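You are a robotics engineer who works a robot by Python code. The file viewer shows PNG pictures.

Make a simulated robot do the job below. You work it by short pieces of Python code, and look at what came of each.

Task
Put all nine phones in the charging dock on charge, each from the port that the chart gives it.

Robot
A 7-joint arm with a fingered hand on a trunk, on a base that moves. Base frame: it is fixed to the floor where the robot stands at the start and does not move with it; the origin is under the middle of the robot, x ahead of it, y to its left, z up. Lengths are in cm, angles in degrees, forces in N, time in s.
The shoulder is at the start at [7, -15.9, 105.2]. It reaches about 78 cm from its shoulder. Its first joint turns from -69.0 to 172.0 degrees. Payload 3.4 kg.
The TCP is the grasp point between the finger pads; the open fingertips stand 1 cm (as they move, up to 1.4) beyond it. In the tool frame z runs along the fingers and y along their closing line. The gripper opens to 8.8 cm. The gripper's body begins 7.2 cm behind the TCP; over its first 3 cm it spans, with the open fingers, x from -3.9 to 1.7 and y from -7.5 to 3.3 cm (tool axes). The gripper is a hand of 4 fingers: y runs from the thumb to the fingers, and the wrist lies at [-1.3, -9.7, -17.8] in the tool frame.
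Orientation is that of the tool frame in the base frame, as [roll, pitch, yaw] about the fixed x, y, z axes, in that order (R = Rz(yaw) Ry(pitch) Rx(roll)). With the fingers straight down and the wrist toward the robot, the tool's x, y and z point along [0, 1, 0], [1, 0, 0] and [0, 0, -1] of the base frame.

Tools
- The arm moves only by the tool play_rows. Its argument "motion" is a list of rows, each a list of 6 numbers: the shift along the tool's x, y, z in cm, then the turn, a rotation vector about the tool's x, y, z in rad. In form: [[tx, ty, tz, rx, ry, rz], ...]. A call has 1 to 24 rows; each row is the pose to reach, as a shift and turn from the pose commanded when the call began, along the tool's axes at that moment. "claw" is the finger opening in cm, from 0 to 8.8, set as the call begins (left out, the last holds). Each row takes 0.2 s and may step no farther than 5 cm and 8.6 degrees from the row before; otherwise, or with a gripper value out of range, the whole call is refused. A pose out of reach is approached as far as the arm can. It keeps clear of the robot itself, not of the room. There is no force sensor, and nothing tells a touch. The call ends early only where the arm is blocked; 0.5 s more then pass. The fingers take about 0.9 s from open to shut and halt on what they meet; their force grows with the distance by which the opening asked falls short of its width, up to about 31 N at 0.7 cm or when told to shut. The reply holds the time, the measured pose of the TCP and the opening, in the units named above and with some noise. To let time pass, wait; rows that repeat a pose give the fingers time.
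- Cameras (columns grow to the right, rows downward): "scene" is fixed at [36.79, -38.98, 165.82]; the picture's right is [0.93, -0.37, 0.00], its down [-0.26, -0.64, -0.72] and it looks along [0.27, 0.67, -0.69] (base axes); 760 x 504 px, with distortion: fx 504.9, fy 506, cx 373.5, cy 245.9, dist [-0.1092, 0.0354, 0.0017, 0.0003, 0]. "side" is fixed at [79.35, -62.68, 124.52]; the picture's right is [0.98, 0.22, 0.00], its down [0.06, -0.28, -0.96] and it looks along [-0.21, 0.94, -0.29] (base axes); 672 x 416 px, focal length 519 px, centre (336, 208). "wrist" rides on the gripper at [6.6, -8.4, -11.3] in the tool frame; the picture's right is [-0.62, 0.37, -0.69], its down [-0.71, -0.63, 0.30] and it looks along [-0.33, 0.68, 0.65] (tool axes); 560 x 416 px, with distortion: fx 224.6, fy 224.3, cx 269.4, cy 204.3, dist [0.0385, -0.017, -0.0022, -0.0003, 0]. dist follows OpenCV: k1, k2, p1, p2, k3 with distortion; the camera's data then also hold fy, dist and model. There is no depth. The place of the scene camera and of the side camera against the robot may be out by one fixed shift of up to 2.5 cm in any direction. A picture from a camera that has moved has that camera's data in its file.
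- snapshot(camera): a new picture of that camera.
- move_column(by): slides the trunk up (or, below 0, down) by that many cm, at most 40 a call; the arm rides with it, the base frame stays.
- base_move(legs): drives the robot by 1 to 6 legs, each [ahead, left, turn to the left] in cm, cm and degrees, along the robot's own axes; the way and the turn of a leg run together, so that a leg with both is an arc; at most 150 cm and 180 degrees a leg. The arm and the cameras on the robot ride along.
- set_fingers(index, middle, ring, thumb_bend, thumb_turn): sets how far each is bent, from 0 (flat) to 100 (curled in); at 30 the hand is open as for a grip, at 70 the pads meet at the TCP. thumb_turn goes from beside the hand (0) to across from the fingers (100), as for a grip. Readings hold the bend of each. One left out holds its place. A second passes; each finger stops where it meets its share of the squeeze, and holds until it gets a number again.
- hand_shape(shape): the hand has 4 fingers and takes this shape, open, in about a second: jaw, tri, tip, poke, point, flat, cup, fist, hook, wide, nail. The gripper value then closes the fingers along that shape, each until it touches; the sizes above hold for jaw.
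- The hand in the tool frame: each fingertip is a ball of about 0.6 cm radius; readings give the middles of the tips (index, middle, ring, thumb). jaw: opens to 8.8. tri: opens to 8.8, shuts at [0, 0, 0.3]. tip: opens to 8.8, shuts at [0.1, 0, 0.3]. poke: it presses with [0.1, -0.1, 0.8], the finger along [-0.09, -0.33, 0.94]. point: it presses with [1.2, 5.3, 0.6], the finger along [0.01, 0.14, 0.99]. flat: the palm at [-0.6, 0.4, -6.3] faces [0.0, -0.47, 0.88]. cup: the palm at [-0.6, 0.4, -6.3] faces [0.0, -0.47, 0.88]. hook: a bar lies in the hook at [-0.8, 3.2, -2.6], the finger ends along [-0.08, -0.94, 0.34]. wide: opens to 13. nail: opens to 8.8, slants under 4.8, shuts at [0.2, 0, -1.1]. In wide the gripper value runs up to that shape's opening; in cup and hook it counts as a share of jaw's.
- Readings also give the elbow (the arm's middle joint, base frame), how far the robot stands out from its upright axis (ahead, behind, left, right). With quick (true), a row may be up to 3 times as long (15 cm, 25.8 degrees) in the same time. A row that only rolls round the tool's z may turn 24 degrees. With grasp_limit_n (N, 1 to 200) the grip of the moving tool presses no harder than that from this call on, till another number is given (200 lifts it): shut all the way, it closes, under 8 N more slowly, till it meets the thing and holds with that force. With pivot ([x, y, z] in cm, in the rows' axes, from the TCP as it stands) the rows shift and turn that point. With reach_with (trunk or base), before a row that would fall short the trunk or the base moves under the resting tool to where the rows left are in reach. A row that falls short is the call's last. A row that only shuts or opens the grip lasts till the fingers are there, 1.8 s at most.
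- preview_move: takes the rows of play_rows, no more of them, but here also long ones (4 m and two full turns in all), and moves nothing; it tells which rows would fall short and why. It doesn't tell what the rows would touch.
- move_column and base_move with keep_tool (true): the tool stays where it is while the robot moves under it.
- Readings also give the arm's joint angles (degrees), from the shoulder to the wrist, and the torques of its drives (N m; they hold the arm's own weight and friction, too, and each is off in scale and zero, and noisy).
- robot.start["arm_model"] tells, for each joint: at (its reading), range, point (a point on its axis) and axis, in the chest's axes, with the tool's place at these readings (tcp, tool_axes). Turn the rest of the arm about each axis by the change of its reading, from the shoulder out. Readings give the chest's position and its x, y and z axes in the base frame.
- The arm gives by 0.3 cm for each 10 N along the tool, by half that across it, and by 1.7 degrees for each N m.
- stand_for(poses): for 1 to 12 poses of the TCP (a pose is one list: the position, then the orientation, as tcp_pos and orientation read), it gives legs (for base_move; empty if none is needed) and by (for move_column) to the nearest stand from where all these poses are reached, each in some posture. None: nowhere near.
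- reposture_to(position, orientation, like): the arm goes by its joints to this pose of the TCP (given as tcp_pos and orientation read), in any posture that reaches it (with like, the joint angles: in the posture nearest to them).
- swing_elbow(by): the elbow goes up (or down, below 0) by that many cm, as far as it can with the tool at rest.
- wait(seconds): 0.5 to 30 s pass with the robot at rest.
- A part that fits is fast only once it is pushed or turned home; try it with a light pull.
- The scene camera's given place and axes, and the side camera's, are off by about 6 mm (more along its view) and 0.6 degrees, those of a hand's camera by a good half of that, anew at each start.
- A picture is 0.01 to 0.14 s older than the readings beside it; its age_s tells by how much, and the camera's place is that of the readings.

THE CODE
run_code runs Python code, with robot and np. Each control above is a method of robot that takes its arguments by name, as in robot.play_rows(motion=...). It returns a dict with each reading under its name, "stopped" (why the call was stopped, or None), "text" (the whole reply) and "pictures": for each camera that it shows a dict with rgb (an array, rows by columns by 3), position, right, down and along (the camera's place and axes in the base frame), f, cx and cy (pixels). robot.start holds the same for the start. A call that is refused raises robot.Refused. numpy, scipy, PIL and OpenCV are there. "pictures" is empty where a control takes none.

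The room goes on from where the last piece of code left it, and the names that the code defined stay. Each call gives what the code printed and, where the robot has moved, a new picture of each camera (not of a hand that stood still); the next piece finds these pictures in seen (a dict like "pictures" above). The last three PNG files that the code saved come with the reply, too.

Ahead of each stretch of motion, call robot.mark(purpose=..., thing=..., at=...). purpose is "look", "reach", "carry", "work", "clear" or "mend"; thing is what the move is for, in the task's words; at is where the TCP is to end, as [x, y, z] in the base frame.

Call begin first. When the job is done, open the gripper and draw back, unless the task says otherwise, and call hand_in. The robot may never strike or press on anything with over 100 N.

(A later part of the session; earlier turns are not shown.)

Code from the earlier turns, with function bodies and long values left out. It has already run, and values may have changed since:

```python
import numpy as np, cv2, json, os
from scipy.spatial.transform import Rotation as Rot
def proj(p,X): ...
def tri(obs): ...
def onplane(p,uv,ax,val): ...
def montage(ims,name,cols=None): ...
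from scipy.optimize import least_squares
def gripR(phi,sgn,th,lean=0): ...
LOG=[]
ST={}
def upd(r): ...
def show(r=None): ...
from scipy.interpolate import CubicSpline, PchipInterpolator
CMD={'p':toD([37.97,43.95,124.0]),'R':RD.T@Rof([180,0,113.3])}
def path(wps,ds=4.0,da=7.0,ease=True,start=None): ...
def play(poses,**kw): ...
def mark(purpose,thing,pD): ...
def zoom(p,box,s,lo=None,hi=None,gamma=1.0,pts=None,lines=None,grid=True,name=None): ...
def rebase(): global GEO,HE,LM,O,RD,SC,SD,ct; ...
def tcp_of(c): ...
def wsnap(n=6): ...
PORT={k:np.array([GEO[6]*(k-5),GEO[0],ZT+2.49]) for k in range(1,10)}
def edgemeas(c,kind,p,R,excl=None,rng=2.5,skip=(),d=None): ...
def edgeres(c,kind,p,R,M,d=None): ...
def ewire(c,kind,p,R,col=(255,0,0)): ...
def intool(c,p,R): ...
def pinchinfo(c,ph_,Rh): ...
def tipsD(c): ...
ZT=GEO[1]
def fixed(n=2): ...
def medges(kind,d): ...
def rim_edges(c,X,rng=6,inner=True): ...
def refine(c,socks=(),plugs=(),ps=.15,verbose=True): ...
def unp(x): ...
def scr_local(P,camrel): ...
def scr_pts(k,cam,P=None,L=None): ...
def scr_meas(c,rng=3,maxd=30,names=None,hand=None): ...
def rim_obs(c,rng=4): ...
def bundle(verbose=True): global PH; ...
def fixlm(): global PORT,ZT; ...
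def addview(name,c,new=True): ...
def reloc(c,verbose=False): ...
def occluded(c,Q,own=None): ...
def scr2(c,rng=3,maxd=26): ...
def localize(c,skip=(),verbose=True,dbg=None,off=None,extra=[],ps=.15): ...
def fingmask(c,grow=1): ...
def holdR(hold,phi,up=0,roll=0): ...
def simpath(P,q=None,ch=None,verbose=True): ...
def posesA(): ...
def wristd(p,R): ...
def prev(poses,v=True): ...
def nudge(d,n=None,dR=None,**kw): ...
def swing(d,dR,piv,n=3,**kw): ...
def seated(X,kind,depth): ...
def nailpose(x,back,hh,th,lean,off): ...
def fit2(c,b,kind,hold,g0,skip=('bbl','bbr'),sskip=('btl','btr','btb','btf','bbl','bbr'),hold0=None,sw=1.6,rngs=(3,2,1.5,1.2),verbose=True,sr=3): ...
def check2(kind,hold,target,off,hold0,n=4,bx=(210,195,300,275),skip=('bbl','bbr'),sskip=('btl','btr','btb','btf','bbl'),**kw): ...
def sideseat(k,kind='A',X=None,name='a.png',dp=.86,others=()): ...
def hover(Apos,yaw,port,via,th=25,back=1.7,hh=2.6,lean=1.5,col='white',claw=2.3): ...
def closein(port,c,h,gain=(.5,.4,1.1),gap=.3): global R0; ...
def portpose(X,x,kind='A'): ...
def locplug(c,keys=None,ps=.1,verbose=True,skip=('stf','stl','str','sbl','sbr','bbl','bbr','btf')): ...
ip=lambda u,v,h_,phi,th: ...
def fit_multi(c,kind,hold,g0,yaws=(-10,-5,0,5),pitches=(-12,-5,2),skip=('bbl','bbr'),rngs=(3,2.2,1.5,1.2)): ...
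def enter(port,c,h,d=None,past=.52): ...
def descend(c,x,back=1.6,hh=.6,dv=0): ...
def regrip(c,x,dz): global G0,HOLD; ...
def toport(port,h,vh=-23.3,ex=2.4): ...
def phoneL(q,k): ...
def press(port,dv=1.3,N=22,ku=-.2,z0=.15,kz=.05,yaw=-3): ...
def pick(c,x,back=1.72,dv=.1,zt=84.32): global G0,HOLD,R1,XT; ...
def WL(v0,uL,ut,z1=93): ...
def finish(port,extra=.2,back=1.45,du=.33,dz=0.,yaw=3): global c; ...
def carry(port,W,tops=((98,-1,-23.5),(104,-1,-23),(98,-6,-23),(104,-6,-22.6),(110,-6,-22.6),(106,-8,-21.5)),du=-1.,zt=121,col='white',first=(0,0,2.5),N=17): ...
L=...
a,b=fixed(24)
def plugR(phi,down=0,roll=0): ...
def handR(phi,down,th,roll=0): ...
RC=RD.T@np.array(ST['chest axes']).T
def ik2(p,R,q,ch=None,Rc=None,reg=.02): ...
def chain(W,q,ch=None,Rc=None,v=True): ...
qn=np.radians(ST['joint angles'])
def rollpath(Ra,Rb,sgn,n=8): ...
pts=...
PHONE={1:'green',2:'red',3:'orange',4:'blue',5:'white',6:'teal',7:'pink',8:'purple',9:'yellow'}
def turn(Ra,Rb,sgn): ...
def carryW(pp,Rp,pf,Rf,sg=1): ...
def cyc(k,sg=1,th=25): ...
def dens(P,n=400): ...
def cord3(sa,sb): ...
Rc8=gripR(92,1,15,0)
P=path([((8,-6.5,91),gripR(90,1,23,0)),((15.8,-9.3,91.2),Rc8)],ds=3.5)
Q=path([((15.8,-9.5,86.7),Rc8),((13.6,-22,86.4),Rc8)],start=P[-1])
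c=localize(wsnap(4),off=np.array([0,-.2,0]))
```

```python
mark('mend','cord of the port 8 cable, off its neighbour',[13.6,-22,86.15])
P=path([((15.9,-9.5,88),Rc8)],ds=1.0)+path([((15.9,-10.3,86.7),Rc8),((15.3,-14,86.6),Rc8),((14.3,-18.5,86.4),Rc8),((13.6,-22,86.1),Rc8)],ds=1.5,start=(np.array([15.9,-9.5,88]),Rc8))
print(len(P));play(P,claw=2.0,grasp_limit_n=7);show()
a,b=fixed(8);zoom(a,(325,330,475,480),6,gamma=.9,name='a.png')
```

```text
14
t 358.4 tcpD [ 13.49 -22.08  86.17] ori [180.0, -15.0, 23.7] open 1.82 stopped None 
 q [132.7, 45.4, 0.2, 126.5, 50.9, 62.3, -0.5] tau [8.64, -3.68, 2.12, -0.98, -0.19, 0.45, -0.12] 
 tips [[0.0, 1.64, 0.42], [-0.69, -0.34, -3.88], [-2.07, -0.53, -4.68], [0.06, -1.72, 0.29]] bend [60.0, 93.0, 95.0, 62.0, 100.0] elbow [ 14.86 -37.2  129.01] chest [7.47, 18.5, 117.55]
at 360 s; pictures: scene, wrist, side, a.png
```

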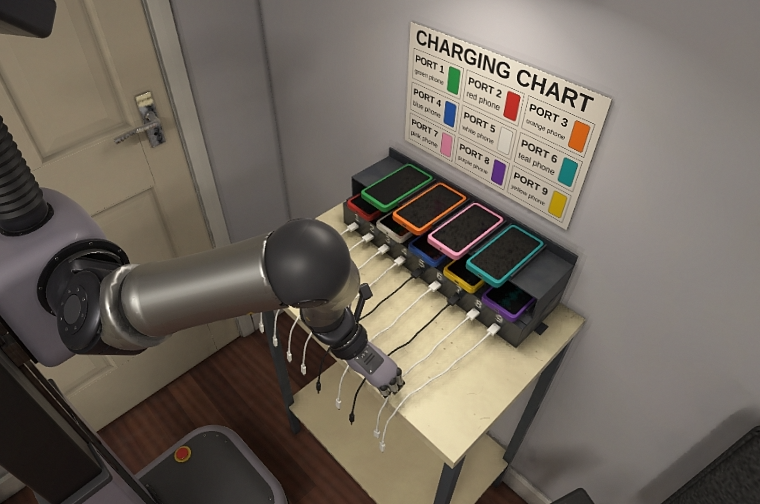

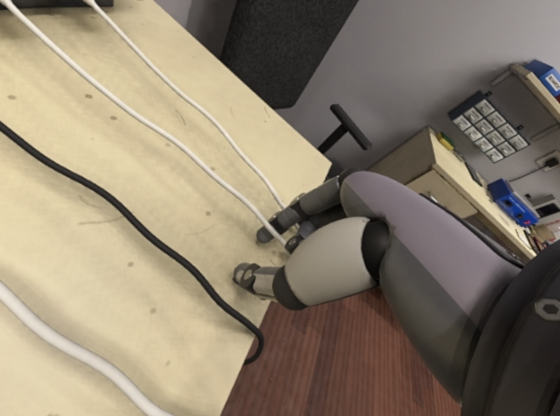

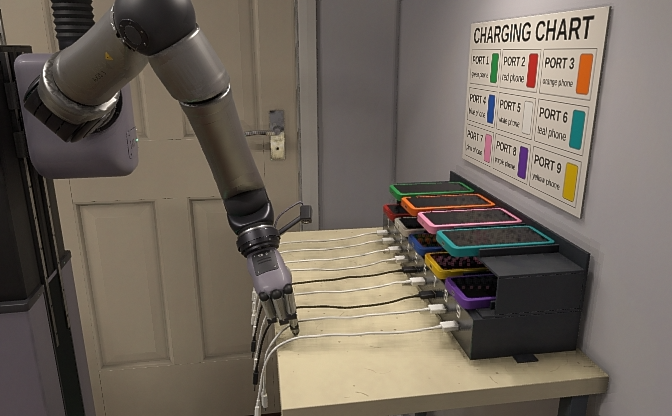

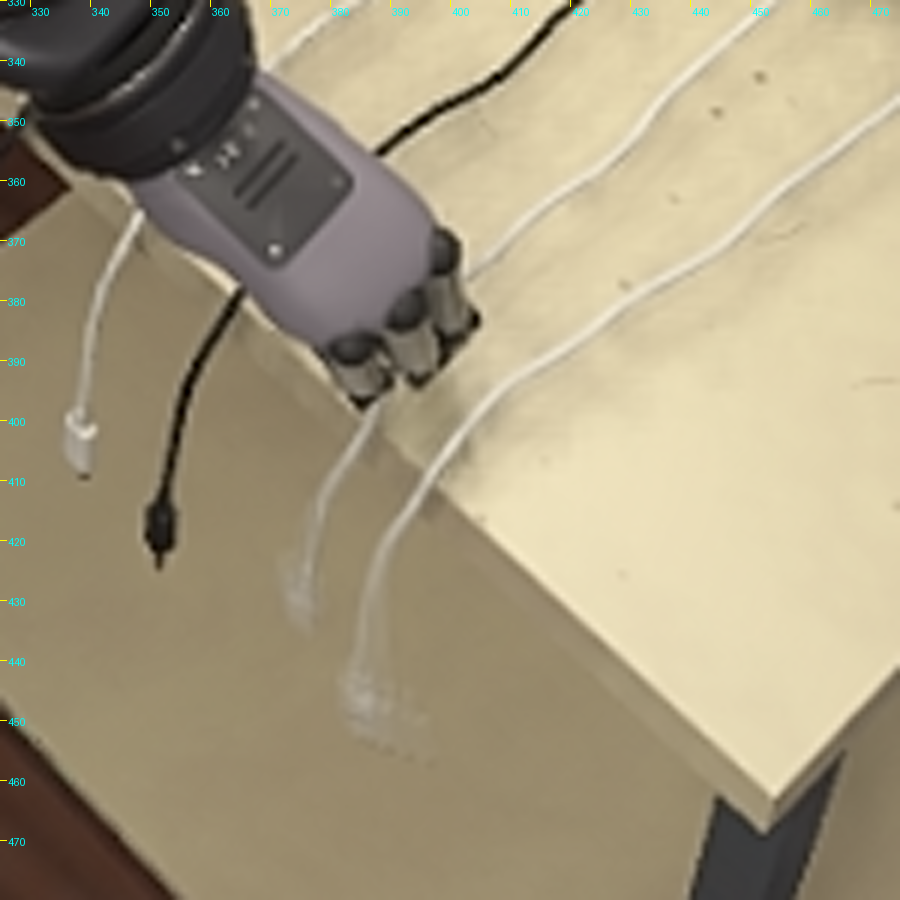

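```python
for uv in [(570,492),(640,480),(760,405)]:
    print(uv,[np.round(onplane(a,uv,2,z)) for z in (60,70,85,100)])
c1=wsnap(2)
print(tri([(c,(346,138)),(c1,(334,107))]),tri([(c,(371,180)),(c1,(365,143))]))
TH=25;Rp=handR(270,83,TH)
def toback(u,z=77,v=-32.6,sg=1,Rp=None):
    Rp=handR(270,83,TH) if Rp is None else Rp
    T=turn(Rp,CMD['R'],sg);return T,Rp
T,_=toback(15)
W=[(np.array([14.3,-22.3,88.6]),CMD['R']),(np.array([15,-24,92]),T(.85)),(np.array([15.5,-29,91]),T(.52)),(np.array([15.2,-32.5,84.5]),T(.2)),(np.array([15,-32.6,77.3]),Rp)]
P=path(W,ds=3,da=7.5);print(len(P));r=prev(P);q,w=chain(P[::3]+P[-1:],np.radians(ST['joint angles']))
```

```text
(570, 492) [array([47., -3., 60.]), array([47., -8., 70.]), array([ 47., -15.,  85.]), array([ 47., -23., 100.])]
(640, 480) [array([57., 10., 60.]), array([56.,  4., 70.]), array([54., -6., 85.]), array([ 53., -15., 100.])]
(760, 405) [array([70., 47., 60.]), array([68., 37., 70.]), array([64., 23., 85.]), array([ 61.,   8., 100.])]
(array([107.38, -24.2 ,  64.11]), [array([-0.1,  0. ]), array([ 0.1, -0. ])]) (array([ 85.67, -38.75,  68.75]), [array([ 3.5, -0.6]), array([-3.6,  0.9])])
28
every row is in reach
[ 14. -22.  88.] [133.  19. -13. 128.  54.  40.  17.] err 0.00 margin 16 elbow [  5. -33. 134.]
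[ 15. -23.  91.] [140.   9. -21. 128.  71.  21.  12.] err 0.00 margin 15 elbow [  1. -34. 137.]
[ 15. -24.  92.] [147.  18. -24. 125. 112.  21. -23.] err 0.00 margin 18 elbow [  5. -38. 138.]
[ 15. -26.  92.] [156.  33. -27. 122. 130.  30. -33.] err 0.00 margin 13 elbow [ 12. -42. 137.]
[ 15. -28.  91.] [165.  43. -36. 119. 147.  36. -40.] err 0.00 margin 5 elbow [ 16. -46. 136.]
[ 15. -30.  90.] [170.  51. -46. 115. 164.  39. -44.] err 0.46 margin 0 elbow [ 19. -49. 133.]
[ 15. -32.  87.] [170.  63. -46. 109. 164.  42. -31.] err 4.07 margin 0 elbow [ 21. -50. 128.]
[ 15. -33.  84.] [170.  75. -45. 101. 164.  45. -18.] err 7.15 margin 0 elbow [ 23. -51. 122.]
[ 15. -33.  80.] [113. 131.  34. 102. 137.  52.  -4.] err 0.00 margin 16 elbow [ 18. -68. 109.]
[ 15. -33.  77.] [120. 135.  26.  97. 144.  49.  -5.] err 0.00 margin 11 elbow [ 17. -69. 106.]
[ 15. -33.  77.] [120. 135.  26.  97. 144.  49.  -5.] err 0.00 margin 11 elbow [ 17. -69. 106.]
at 360 s; pictures: scene, wrist, side
```

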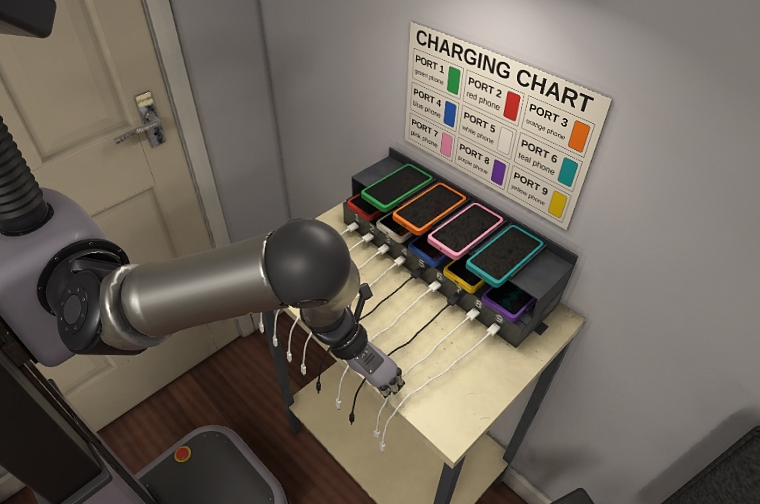

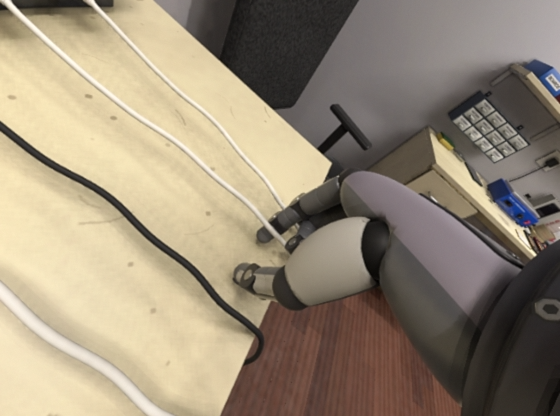

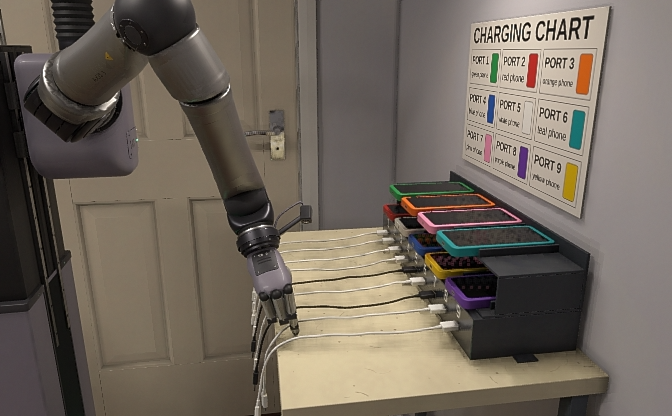

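```python
W[0]=(np.array([14.2,-22.3,88.8]),T(.99))
P=path(W,ds=3.4,da=8.2,ease=False);print(len(P));r=prev(P)
mark('reach','USB-C plug of the port 8 cable',[15,-28.2,74.8])
if r['text'].startswith('every'): play(P,claw=2.4);show()
```

```text
23
every row is in reach
t 366.2 tcpD [ 15.08 -32.91  77.54] ori [179.7, 58.1, -158.6] open 2.13 stopped None 
 q [107.7, 72.7, -21.2, 97.5, 67.8, -67.9, 106.6] tau [3.51, -2.65, 0.2, -0.98, -0.1, -0.57, -0.14] 
 tips [[-0.04, 1.75, 0.33], [-0.69, -0.34, -3.88], [-2.07, -0.53, -4.68], [0.06, -1.86, 0.25]] bend [59.0, 93.0, 95.0, 60.0, 100.0] elbow [ 22.31 -45.53 117.46] chest [7.45, 18.38, 117.67]
at 366 s; pictures: scene, wrist, side
```

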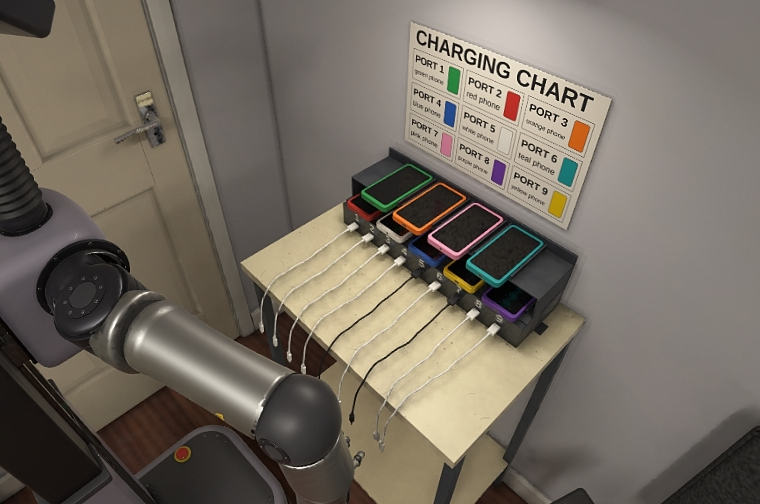

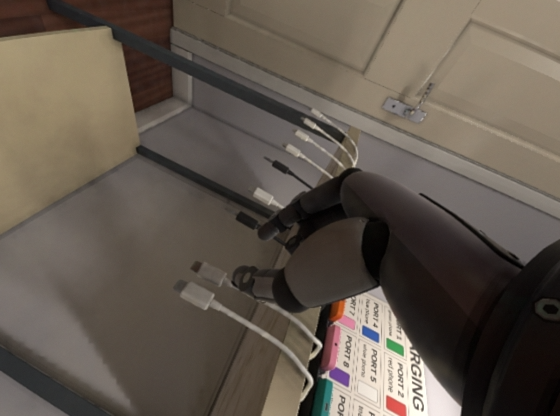

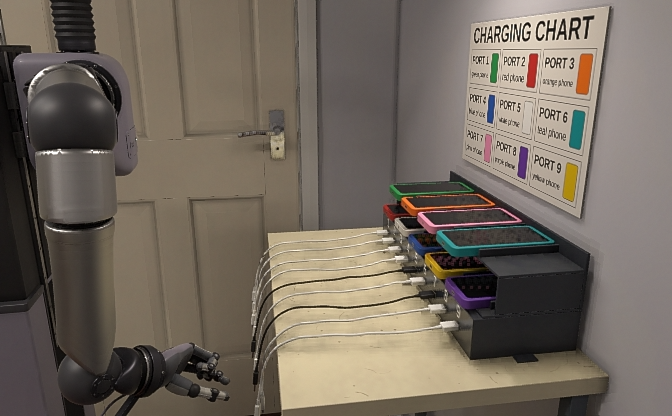

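```python
import time
T_=[]
for i in range(6):
    c=wsnap(1);T_.append(zoom(c,(165,245,255,320),4.3,gamma=.7));time.sleep(.1)
montage(T_,'a.png',3)
c=wsnap(6);c['tcp']=tcp_of(c);a,b=fixed(8);print(robot.snapshot(camera='side')['text'][:200])
montage([zoom(a,(345,405,405,465),10,gamma=.8),zoom(b,(210,365,275,416),10,gamma=.8)],'b.png',2)
zoom(c,(165,225,295,320),9,gamma=.7,name='c.png');print(c['tcp'][0],c['position'],tipsD(c)+[0,0,ZT])
```

```text
taken
[ 15.02 -32.77  77.37] [ 22.97 -45.4   77.74] [[ 13.27 -32.48  77.23]
 [ 16.88 -32.59  77.19]]
at 366 s; pictures: a.png, b.png, c.png
```

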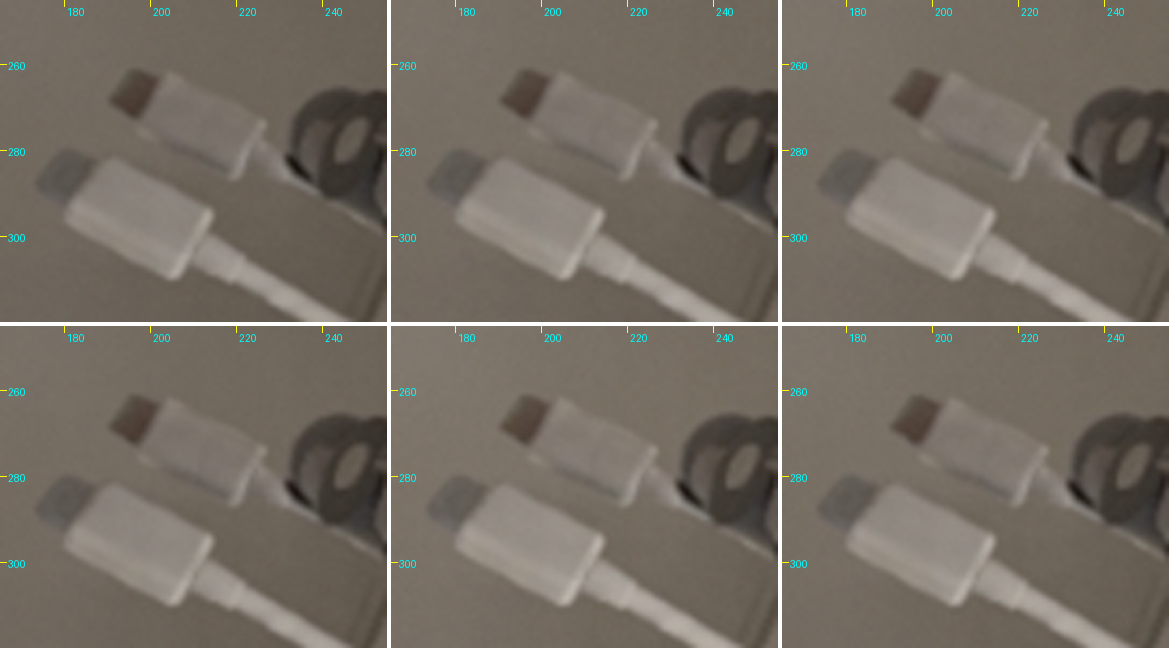

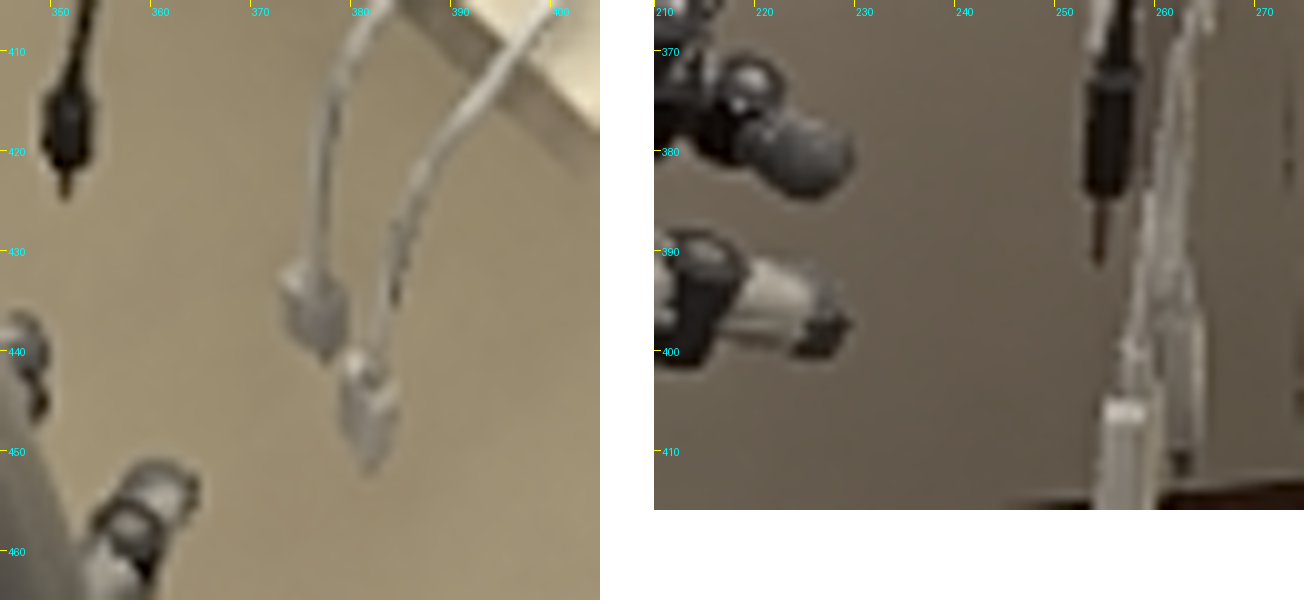

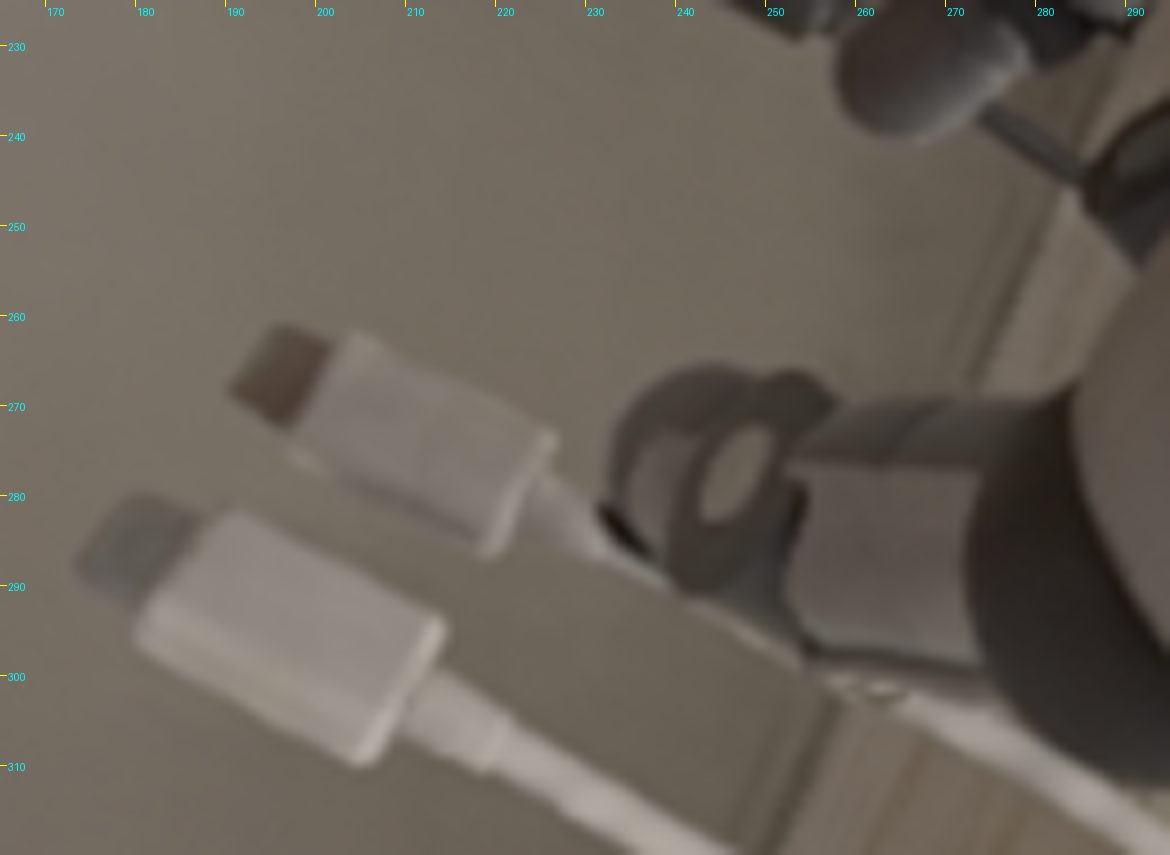

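```python
tp=tipsD(c)+[0,0,ZT];print(proj(b,tp),proj(a,tp))
for nm,sa,sb,sw in [('8 rear',(376.8,433),(262.6,396),(222.3,280.3)),('8 tip',(377,440.5),(262.6,412.2),(193,264.5)),('9 rear',(382,442),(257.3,406),(209,302)),('7 rear',(351.9,413.5),(255.8,372.5),(254.5,223.5))]:
    print(nm,tri([(a,sa),(b,sb),(c,sw)]),tri([(b,sb),(c,sw)])[0])
def boost(c,g=3.):
    q=dict(c);q['_f32']=(c['avg']*g).astype(np.float32);return q
def angs(R):
    """hanging plug: tilt outward (deg), tilt toward +u, twist about its axis"""
    return np.degrees(Rot.from_matrix(R@plugR(270,90).T).as_rotvec())
def hangR(e): return Rot.from_rotvec(np.radians(e)).as_matrix()@plugR(270,90)
def fit_free(cams,kind,p0,e0,rngs=(3,2,1.5,1.2),pp=(.3,.3,.3),pe=(8,8,20),verbose=True):
    """cams: list of (camera, mask, skip, weight)"""
    un=lambda x:(x[:3],hangR(x[3:]));x0=np.r_[p0,e0];x=x0.copy()
    for rg in rngs:
        Ms=[edgemeas(q,kind,*un(x),ex,rg if i==0 else min(rg,1.6),sk) for i,(q,ex,sk,w) in enumerate(cams)]
        f=lambda x:np.concatenate([edgeres(q,kind,*un(x),M)*w for (q,ex,sk,w),M in zip(cams,Ms) if M]+[(x-x0)/np.r_[pp,pe]])
        s=least_squares(f,x,loss='soft_l1');x=s.x
    for (q,ex,sk,w),M in zip(cams,Ms): q['M']=M
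    r=edgeres(cams[0][0],kind,*un(x),Ms[0])*np.array([m[4] for m in Ms[0]]);sc=np.exp(-.5*(r/.4)**2).sum()
    if verbose: print('hang',x,'+-',np.sqrt(np.diag(np.linalg.pinv(s.jac.T@s.jac))),'score %.1f of'%sc,[len(M) for M in Ms])
    return x,sc
```

```text
[[226.83 381.09]
 [224.79 396.41]] [[347.64 439.82]
 [360.62 454.26]]
8 rear (array([ 15.52, -27.21,  75.66]), [array([0.1, 0.3]), array([ 0.2, -0.1]), array([ 0.3, -0.4])]) [ 15.57 -27.23  75.66]
8 tip (array([ 15.65, -27.35,  72.92]), [array([-0.2,  0. ]), array([ 0.1, -0.2]), array([-0.5,  0.3])]) [ 15.64 -27.36  72.92]
9 rear (array([ 17.6 , -27.88,  75.71]), [array([0.1, 1.2]), array([ 1., -1.]), array([ 0.5, -1.1])]) [ 17.74 -28.03  75.71]
7 rear (array([  9.41, -28.04,  75.65]), [array([-0.2,  0.8]), array([1.1, 0. ]), array([ 1.3, -0.5])]) [  9.57 -28.18  75.66]
at 366 s; pictures: none, as the robot has not moved
```

```python
cb=boost(c);bb=boost(b,1.5);ex=fingmask(c)
for p0 in ([17.7,-28.2,73.6],[15.62,-27.33,73.55]):
  res=[]
  for tw in (-20,-10,0,10,20,30):
    x,sc=fit_free([(cb,ex,(),1.)],'C',p0,[-5 if p0[0]>17 else -2,0,tw],pp=(.15,.1,.15));res.append((sc,x,cb['M']))
  sc,x,M=max(res,key=lambda r:r[0])
  if p0[0]>17: X9=x;L=ewire(c,'C',x[:3],hangR(x[3:]));pts=[m[2] for m in M]
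  else: X8=x;L+=ewire(c,'C',x[:3],hangR(x[3:]));pts+=[m[2] for m in M]
zoom(c,(165,250,245,320),13,lo=50,hi=170,lines=L,pts=pts,name='c.png')
zoom(b,(245,385,275,416),20,lines=ewire(b,'C',X9[:3],hangR(X9[3:]))+ewire(b,'C',X8[:3],hangR(X8[3:])),name='b.png')
```

```text
hang [ 17.75 -28.18  73.72  -5.99  -4.06 -28.14] +- [0.03 0.09 0.02 4.62 2.7  1.58] score 12.6 of [16]
hang [ 17.72 -28.07  73.68 -11.65  -5.    -7.72] +- [0.01 0.   0.01 8.4  3.05 2.74] score 10.7 of [18]
hang [ 17.76 -28.21  73.71  -9.62  -1.43  18.14] +- [0.02 0.   0.01 5.2  0.83 7.58] score 13.3 of [15]
hang [ 17.76 -28.2   73.71  -9.5   -1.45  18.15] +- [0.02 0.   0.01 5.15 0.82 7.27] score 13.2 of [15]
hang [ 17.75 -28.21  73.71  -9.65  -1.21  18.69] +- [0.03 0.08 0.02 0.03 0.63 0.05] score 12.4 of [14]
hang [ 17.76 -28.2   73.71  -9.56  -1.47  18.15] +- [0.02 0.   0.01 5.18 0.82 7.42] score 13.2 of [15]
hang [ 15.61 -27.27  73.6   -4.87  -3.47  -3.55] +- [0.04 0.1  0.03 4.15 2.02 2.15] score 11.6 of [16]
hang [ 15.61 -27.27  73.6   -4.94  -3.51  -3.49] +- [0.04 0.1  0.03 4.19 2.04 2.15] score 11.6 of [16]
hang [ 15.61 -27.27  73.59  -5.05  -3.61  -3.25] +- [0.04 0.1  0.03 4.3  2.08 2.18] score 11.6 of [16]
hang [ 15.61 -27.27  73.59  -5.14  -3.61  -3.24] +- [0.04 0.1  0.03 4.3  2.08 2.18] score 11.6 of [16]
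hang [ 15.62 -27.34  73.62  -5.34  -3.34  24.  ] +- [0.03 0.06 0.   4.45 1.13 5.63] score 12.6 of [14]
hang [ 15.62 -27.35  73.62  -5.34  -3.35  24.21] +- [0.03 0.06 0.   4.45 1.13 5.72] score 12.6 of [14]
at 366 s; pictures: c.png, b.png
```

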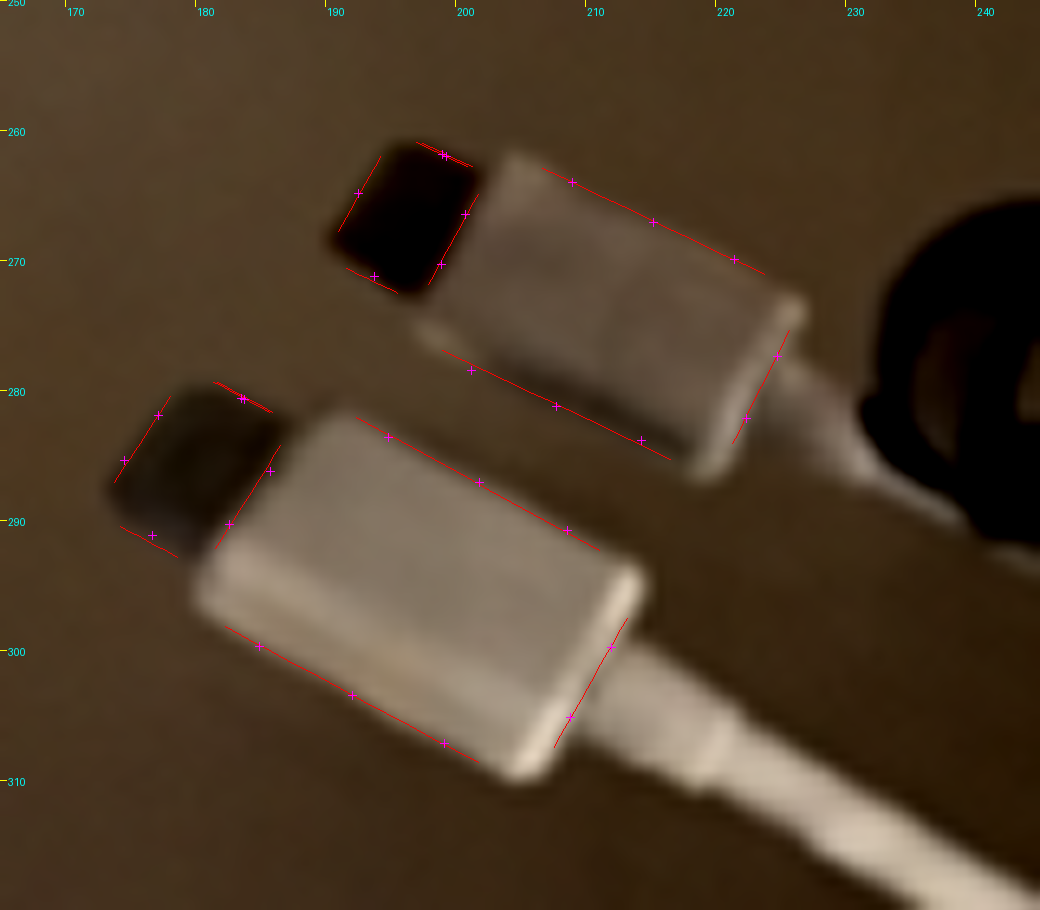

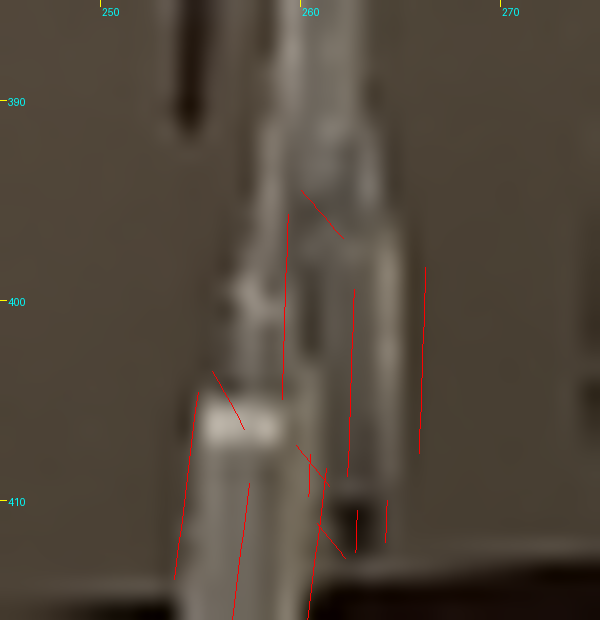

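```python
X9=np.array([17.75,-28.2,73.7,-7,-3,-9.])
TIPM=np.array([.08,-.1,.3])
def pinchpose(x,back=1.5,th=25):
    Rpl=hangR(x[3:]);R=Rpl@gripR(0,1,th);return x[:3]-Rpl[:,0]*back-R@TIPM,R
g,R=pinchpose(X9);off=np.array([.02,-.27,.07]);g=g-off;print(g)
nz=hangR(X9[3:])[:,2]
P=path([(g+nz*2.3,R),(g,R)],ds=1.0,da=3.5);print(len(P))
back=path(carryW(g,R,LM['yellow']+[0,-3.5,0],handR(90,0,25),1),start=P[-1]);prev(P[-2:]+back)
back=path(carryW(g,R,LM['yellow']+[0,-3.5,0],handR(90,0,25),-1),start=P[-1]);prev(P[-2:]+back)
mark('reach','USB-C plug of the port 9 cable',g)
play(P,claw=2.1);show()
c=wsnap(6);c['tcp']=tcp_of(c);a,b=fixed(8);tp=tipsD(c)+[0,0,ZT];print(tp)
zoom(c,(210,200,300,300),10,gamma=.7,name='c.png',lines=ewire(c,'C',X9[:3],hangR(X9[3:])))
zoom(b,(235,380,275,416),20,gamma=.8,name='b.png',pts=proj(b,tp))
```

```text
[ 17.52 -27.93  75.34]
6
would fall short: row 21 (row 21: the arm would meet the robot's body; short by 1.9 cm and 6.0 degrees; another posture of the arm reaches the last pose; with reach_with the robot looks for a place from which the rows are in reach)
would fall short: row 15, 16, 17, 18, 19, 20, 21, 22, 23, 24 (row 15: joint 4 at its end (1 is at the shoulder); short by 1.8 cm and 8.0 degrees; another posture of the arm reaches the last pose; with reach_with the robot looks for a place from which the rows 
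t 368.2 tcpD [ 17.4  -28.2   75.59] ori [-173.1, 58.0, -161.2] open 2.0 stopped None 
 q [100.0, 77.3, -4.0, 93.9, 73.2, -56.7, 107.3] tau [3.85, -2.29, 1.1, -0.63, -0.01, -0.63, -0.18] 
 tips [[0.0, 1.75, 0.31], [-0.69, -0.34, -3.88], [-2.07, -0.53, -4.68], [-0.05, -1.69, 0.34]] bend [59.0, 93.0, 95.0, 61.0, 100.0] elbow [ 22.54 -47.34 115.92] chest [7.45, 18.37, 117.67]
[[ 15.65 -27.47  75.21]
 [ 19.05 -27.93  75.45]]
at 368 s; pictures: scene, wrist, side, c.png, b.png
```

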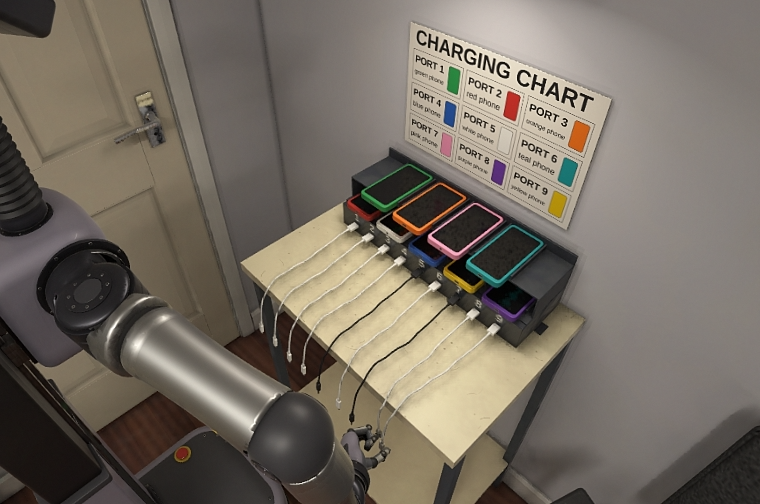

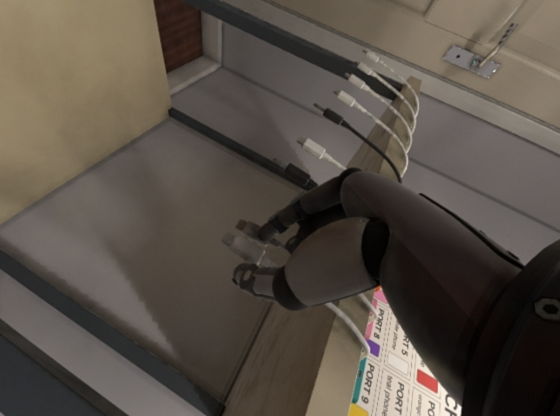

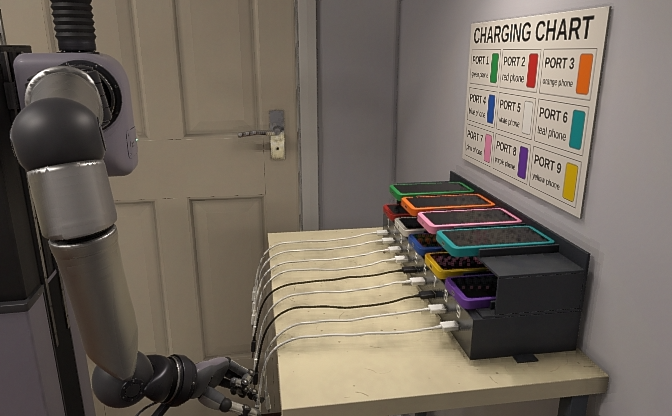

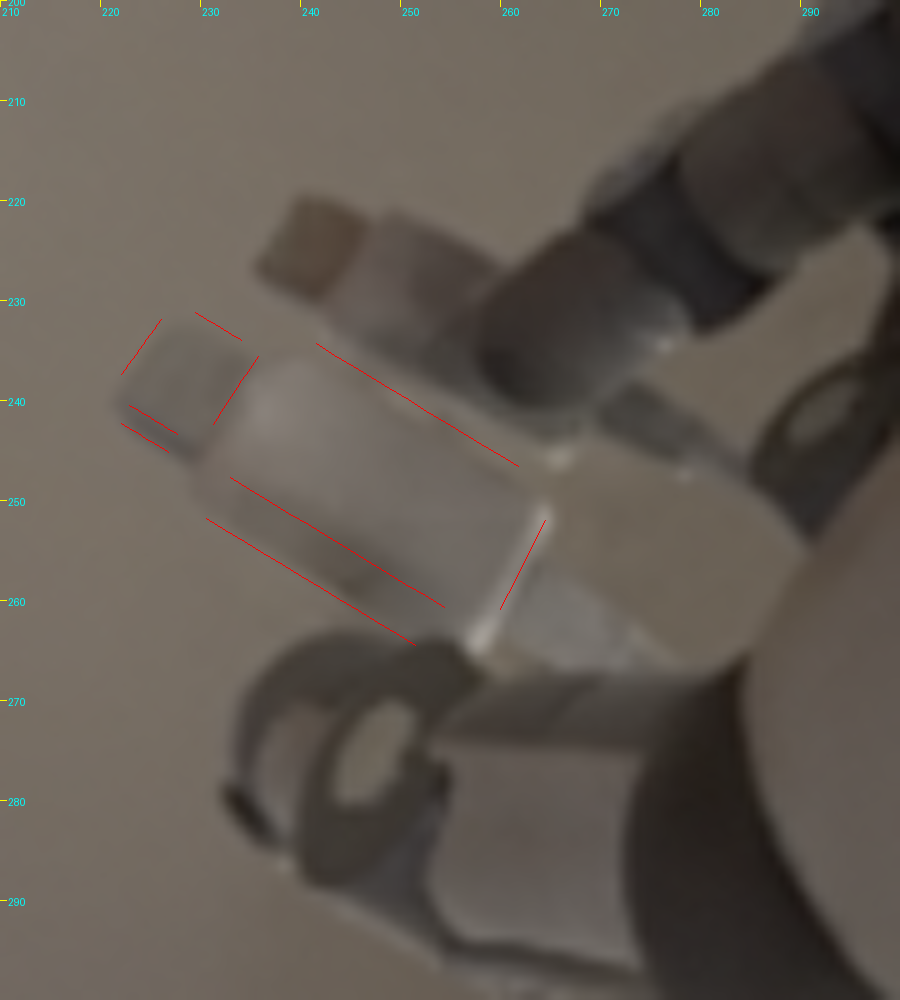

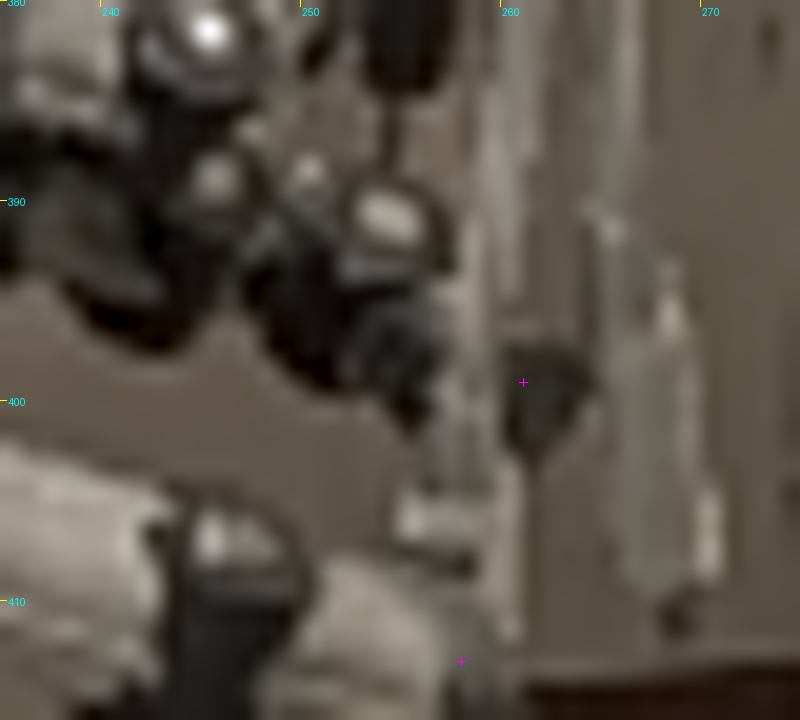

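```python
nudge([.35,-.33,-.1],n=2)
play([(CMD['p'],CMD['R'])],claw=0,grasp_limit_n=8);show()
c=wsnap(8);c['tcp']=tcp_of(c);a,b=fixed(8);tp=tipsD(c)+[0,0,ZT];print(tp)
zoom(c,(210,200,300,300),10,lo=30,hi=170,name='c.png')
zoom(b,(235,380,275,416),20,gamma=.8,name='b.png',pts=proj(b,tp))
```

```text
t 371.5 tcpD [ 17.73 -28.32  75.47] ori [-173.1, 58.0, -161.2] open 0.72 stopped None 
 q [99.2, 77.5, -3.7, 93.0, 72.7, -57.4, 107.9] tau [4.21, -1.78, 0.9, -0.92, -0.04, -0.64, -0.16] 
 tips [[0.08, 0.9, 0.48], [-0.73, -0.31, -4.47], [-2.06, -0.66, -5.1], [0.03, -0.99, 0.21]] bend [66.0, 97.0, 99.0, 66.0, 100.0] elbow [ 22.7  -47.04 115.79] chest [7.45, 18.37, 117.67]
[[ 16.93 -27.81  74.98]
 [ 18.75 -28.3   75.28]]
at 372 s; pictures: scene, wrist, side, c.png, b.png
```

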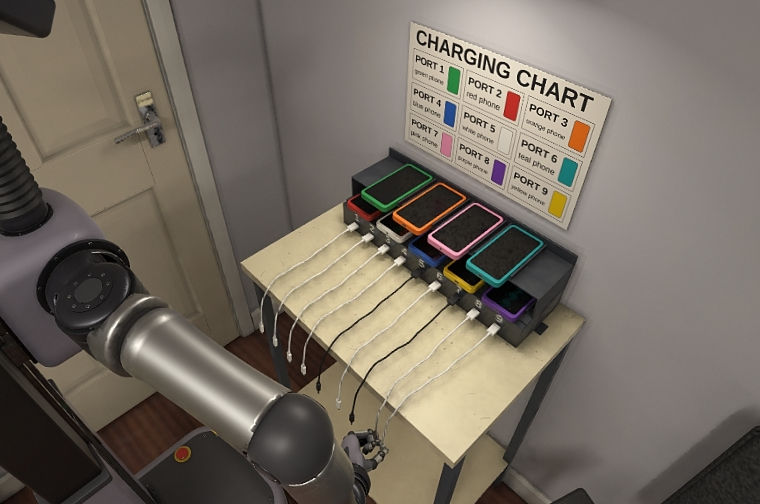

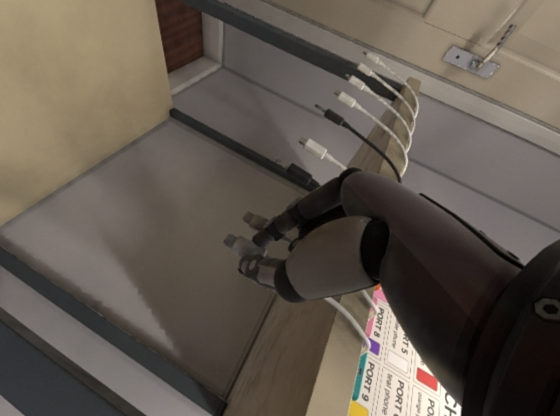

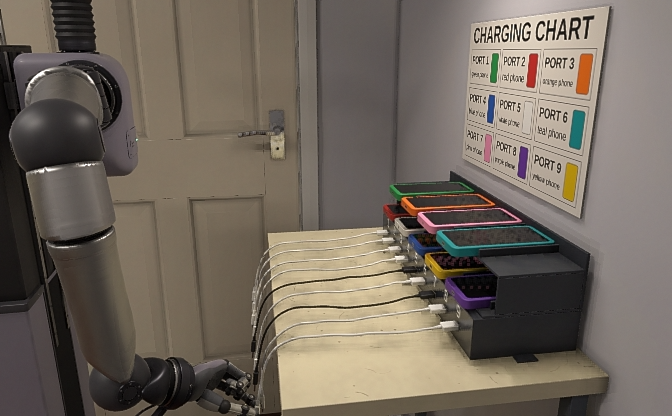

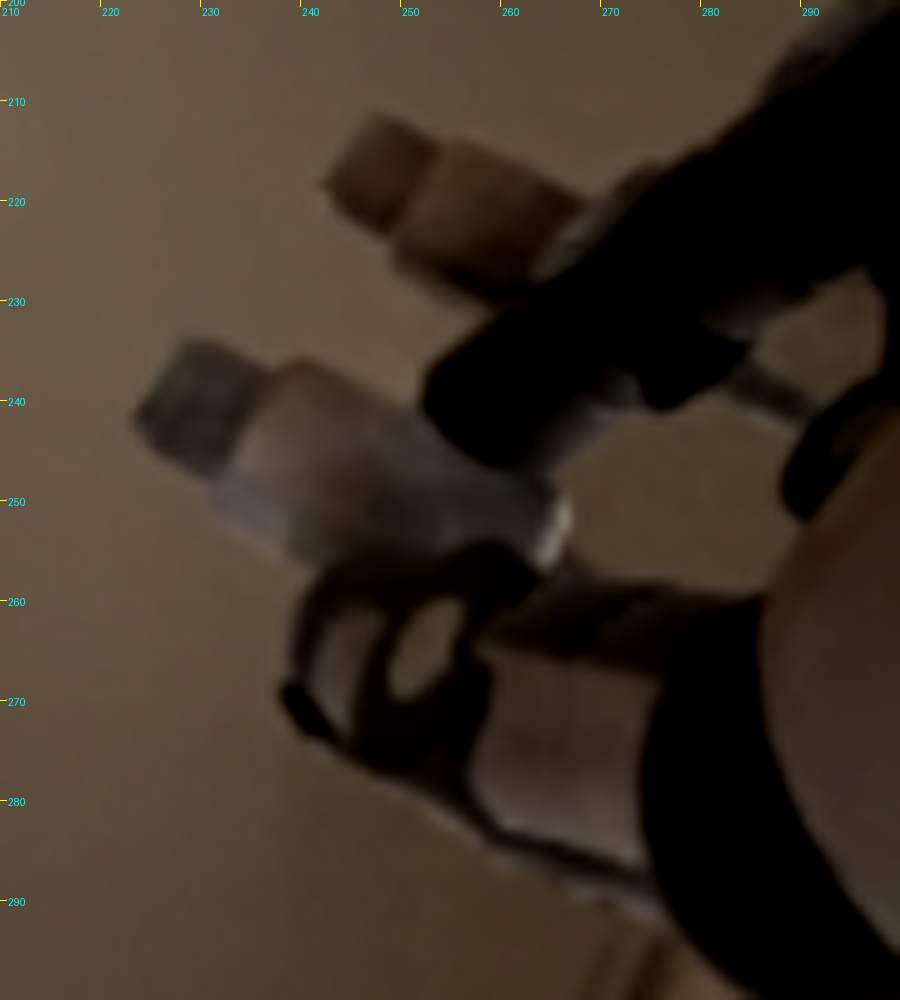

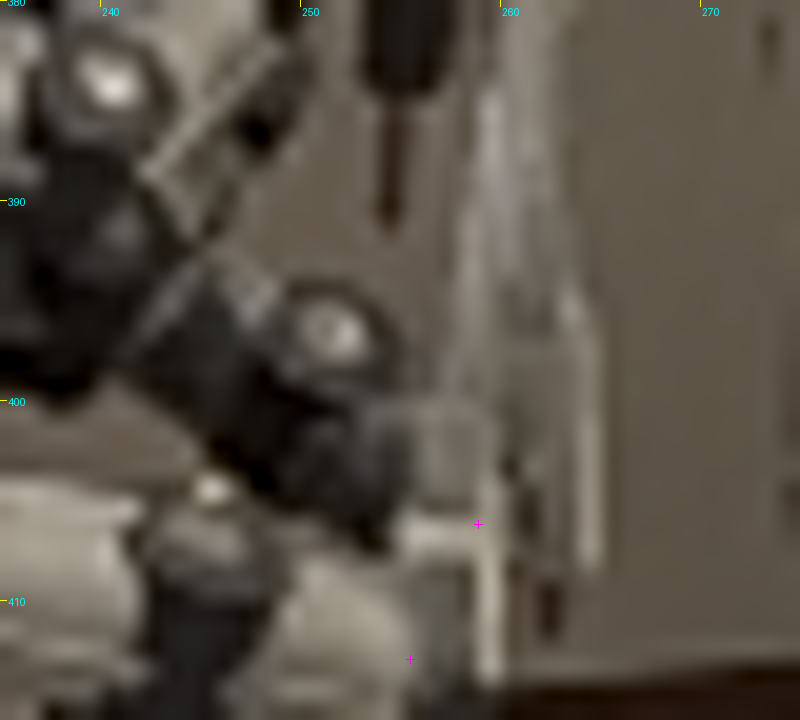

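```python
HOLD=intool(c,X9[:3]+[.08,.05,-.05],hangR(X9[3:]));G0=pinchinfo(c,*HOLD);print(HOLD,G0)
g,R=CMD['p'].copy(),CMD['R'].copy();Rf=holdR(HOLD,90,0)
W=carryW(g,R,LM['yellow']+[0,-3.8,0],Rf,1);P=path(W,ds=4,da=8,ease=False);print(len(P))
r=prev(P);print(r['text'])
q,w=chain(P[::2]+P[-1:],np.radians(ST['joint angles']))
```

```text
(array([1.36, 0.05, 1.05]), array([[ 0.91,  0.  ,  0.42],
       [ 0.  , -1.  ,  0.  ],
       [ 0.42, -0.  , -0.91]])) [[-1.4  -0.86 -0.03]
 [-1.56  1.03  0.19]]
24
would fall short: row 20, 23, 24 (row 20: the arm would meet the robot's body; short by 0.4 cm and 1.0 degrees; another posture of the arm reaches the last pose; with reach_with the robot looks for a place from which the rows are in reach)
would fall short: row 20, 23, 24 (row 20: the arm would meet the robot's body; short by 0.4 cm and 1.0 degrees; another posture of the arm reaches the last pose; with reach_with the robot looks for a place from which the rows are in reach)
fingertips at the last pose, as now bent (base frame): [[72.7, 11.7, 92.0], [69.7, 11.7, 96.1], [68.1, 11.5, 96.0], [71.8, 13.4, 92.1]]
[ 18. -29.  79.] [116.  66. -28. 100.  78. -64. 103.] err 0.00 margin 44 elbow [ 21. -43. 120.]
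[ 18. -29.  81.] [120.  53. -38. 105.  79. -65.  94.] err 0.00 margin 39 elbow [ 19. -39. 123.]
[ 18. -29.  83.] [120.  42. -44. 109.  79. -65.  86.] err 0.00 margin 35 elbow [ 15. -36. 126.]
[ 18. -29.  86.] [121.  30. -49. 113.  80. -64.  78.] err 0.00 margin 31 elbow [ 11. -33. 128.]
[ 18. -29.  88.] [122.  20. -52. 116.  79. -61.  71.] err 0.00 margin 27 elbow [  7. -31. 130.]
[ 18. -28.  90.] [125.  11. -53. 119.  77. -54.  65.] err 0.00 margin 24 elbow [  3. -31. 132.]
[ 18. -26.  93.] [132.   6. -50. 121.  70. -42.  63.] err 0.00 margin 22 elbow [ -0. -32. 135.]
[ 17. -23.  94.] [138.   3. -43. 122.  59. -28.  65.] err 0.00 margin 22 elbow [ -1. -34. 137.]
[ 15. -21.  94.] [141.   2. -33. 122.  38. -13.  79.] err 0.00 margin 21 elbow [ -2. -35. 138.]
[ 12. -18.  94.] [138.  -6. -27. 122.   9.  -7. 105.] err 0.00 margin 16 elbow [ -7. -34. 137.]
[ 10. -14.  94.] [133. -17. -26. 117. -10.  -5. 123.] err 0.01 margin 6 elbow [-12. -33. 134.]
[10. -8. 93.] [122. -23. -30. 105. -35.  -6. 144.] err 0.01 margin 0 elbow [-15. -31. 129.]
[10. -4. 92.] [119. -16. -26.  94. -45. -14. 148.] err 0.01 margin 6 elbow [-12. -29. 129.]
at 372 s; pictures: scene, wrist, side
```

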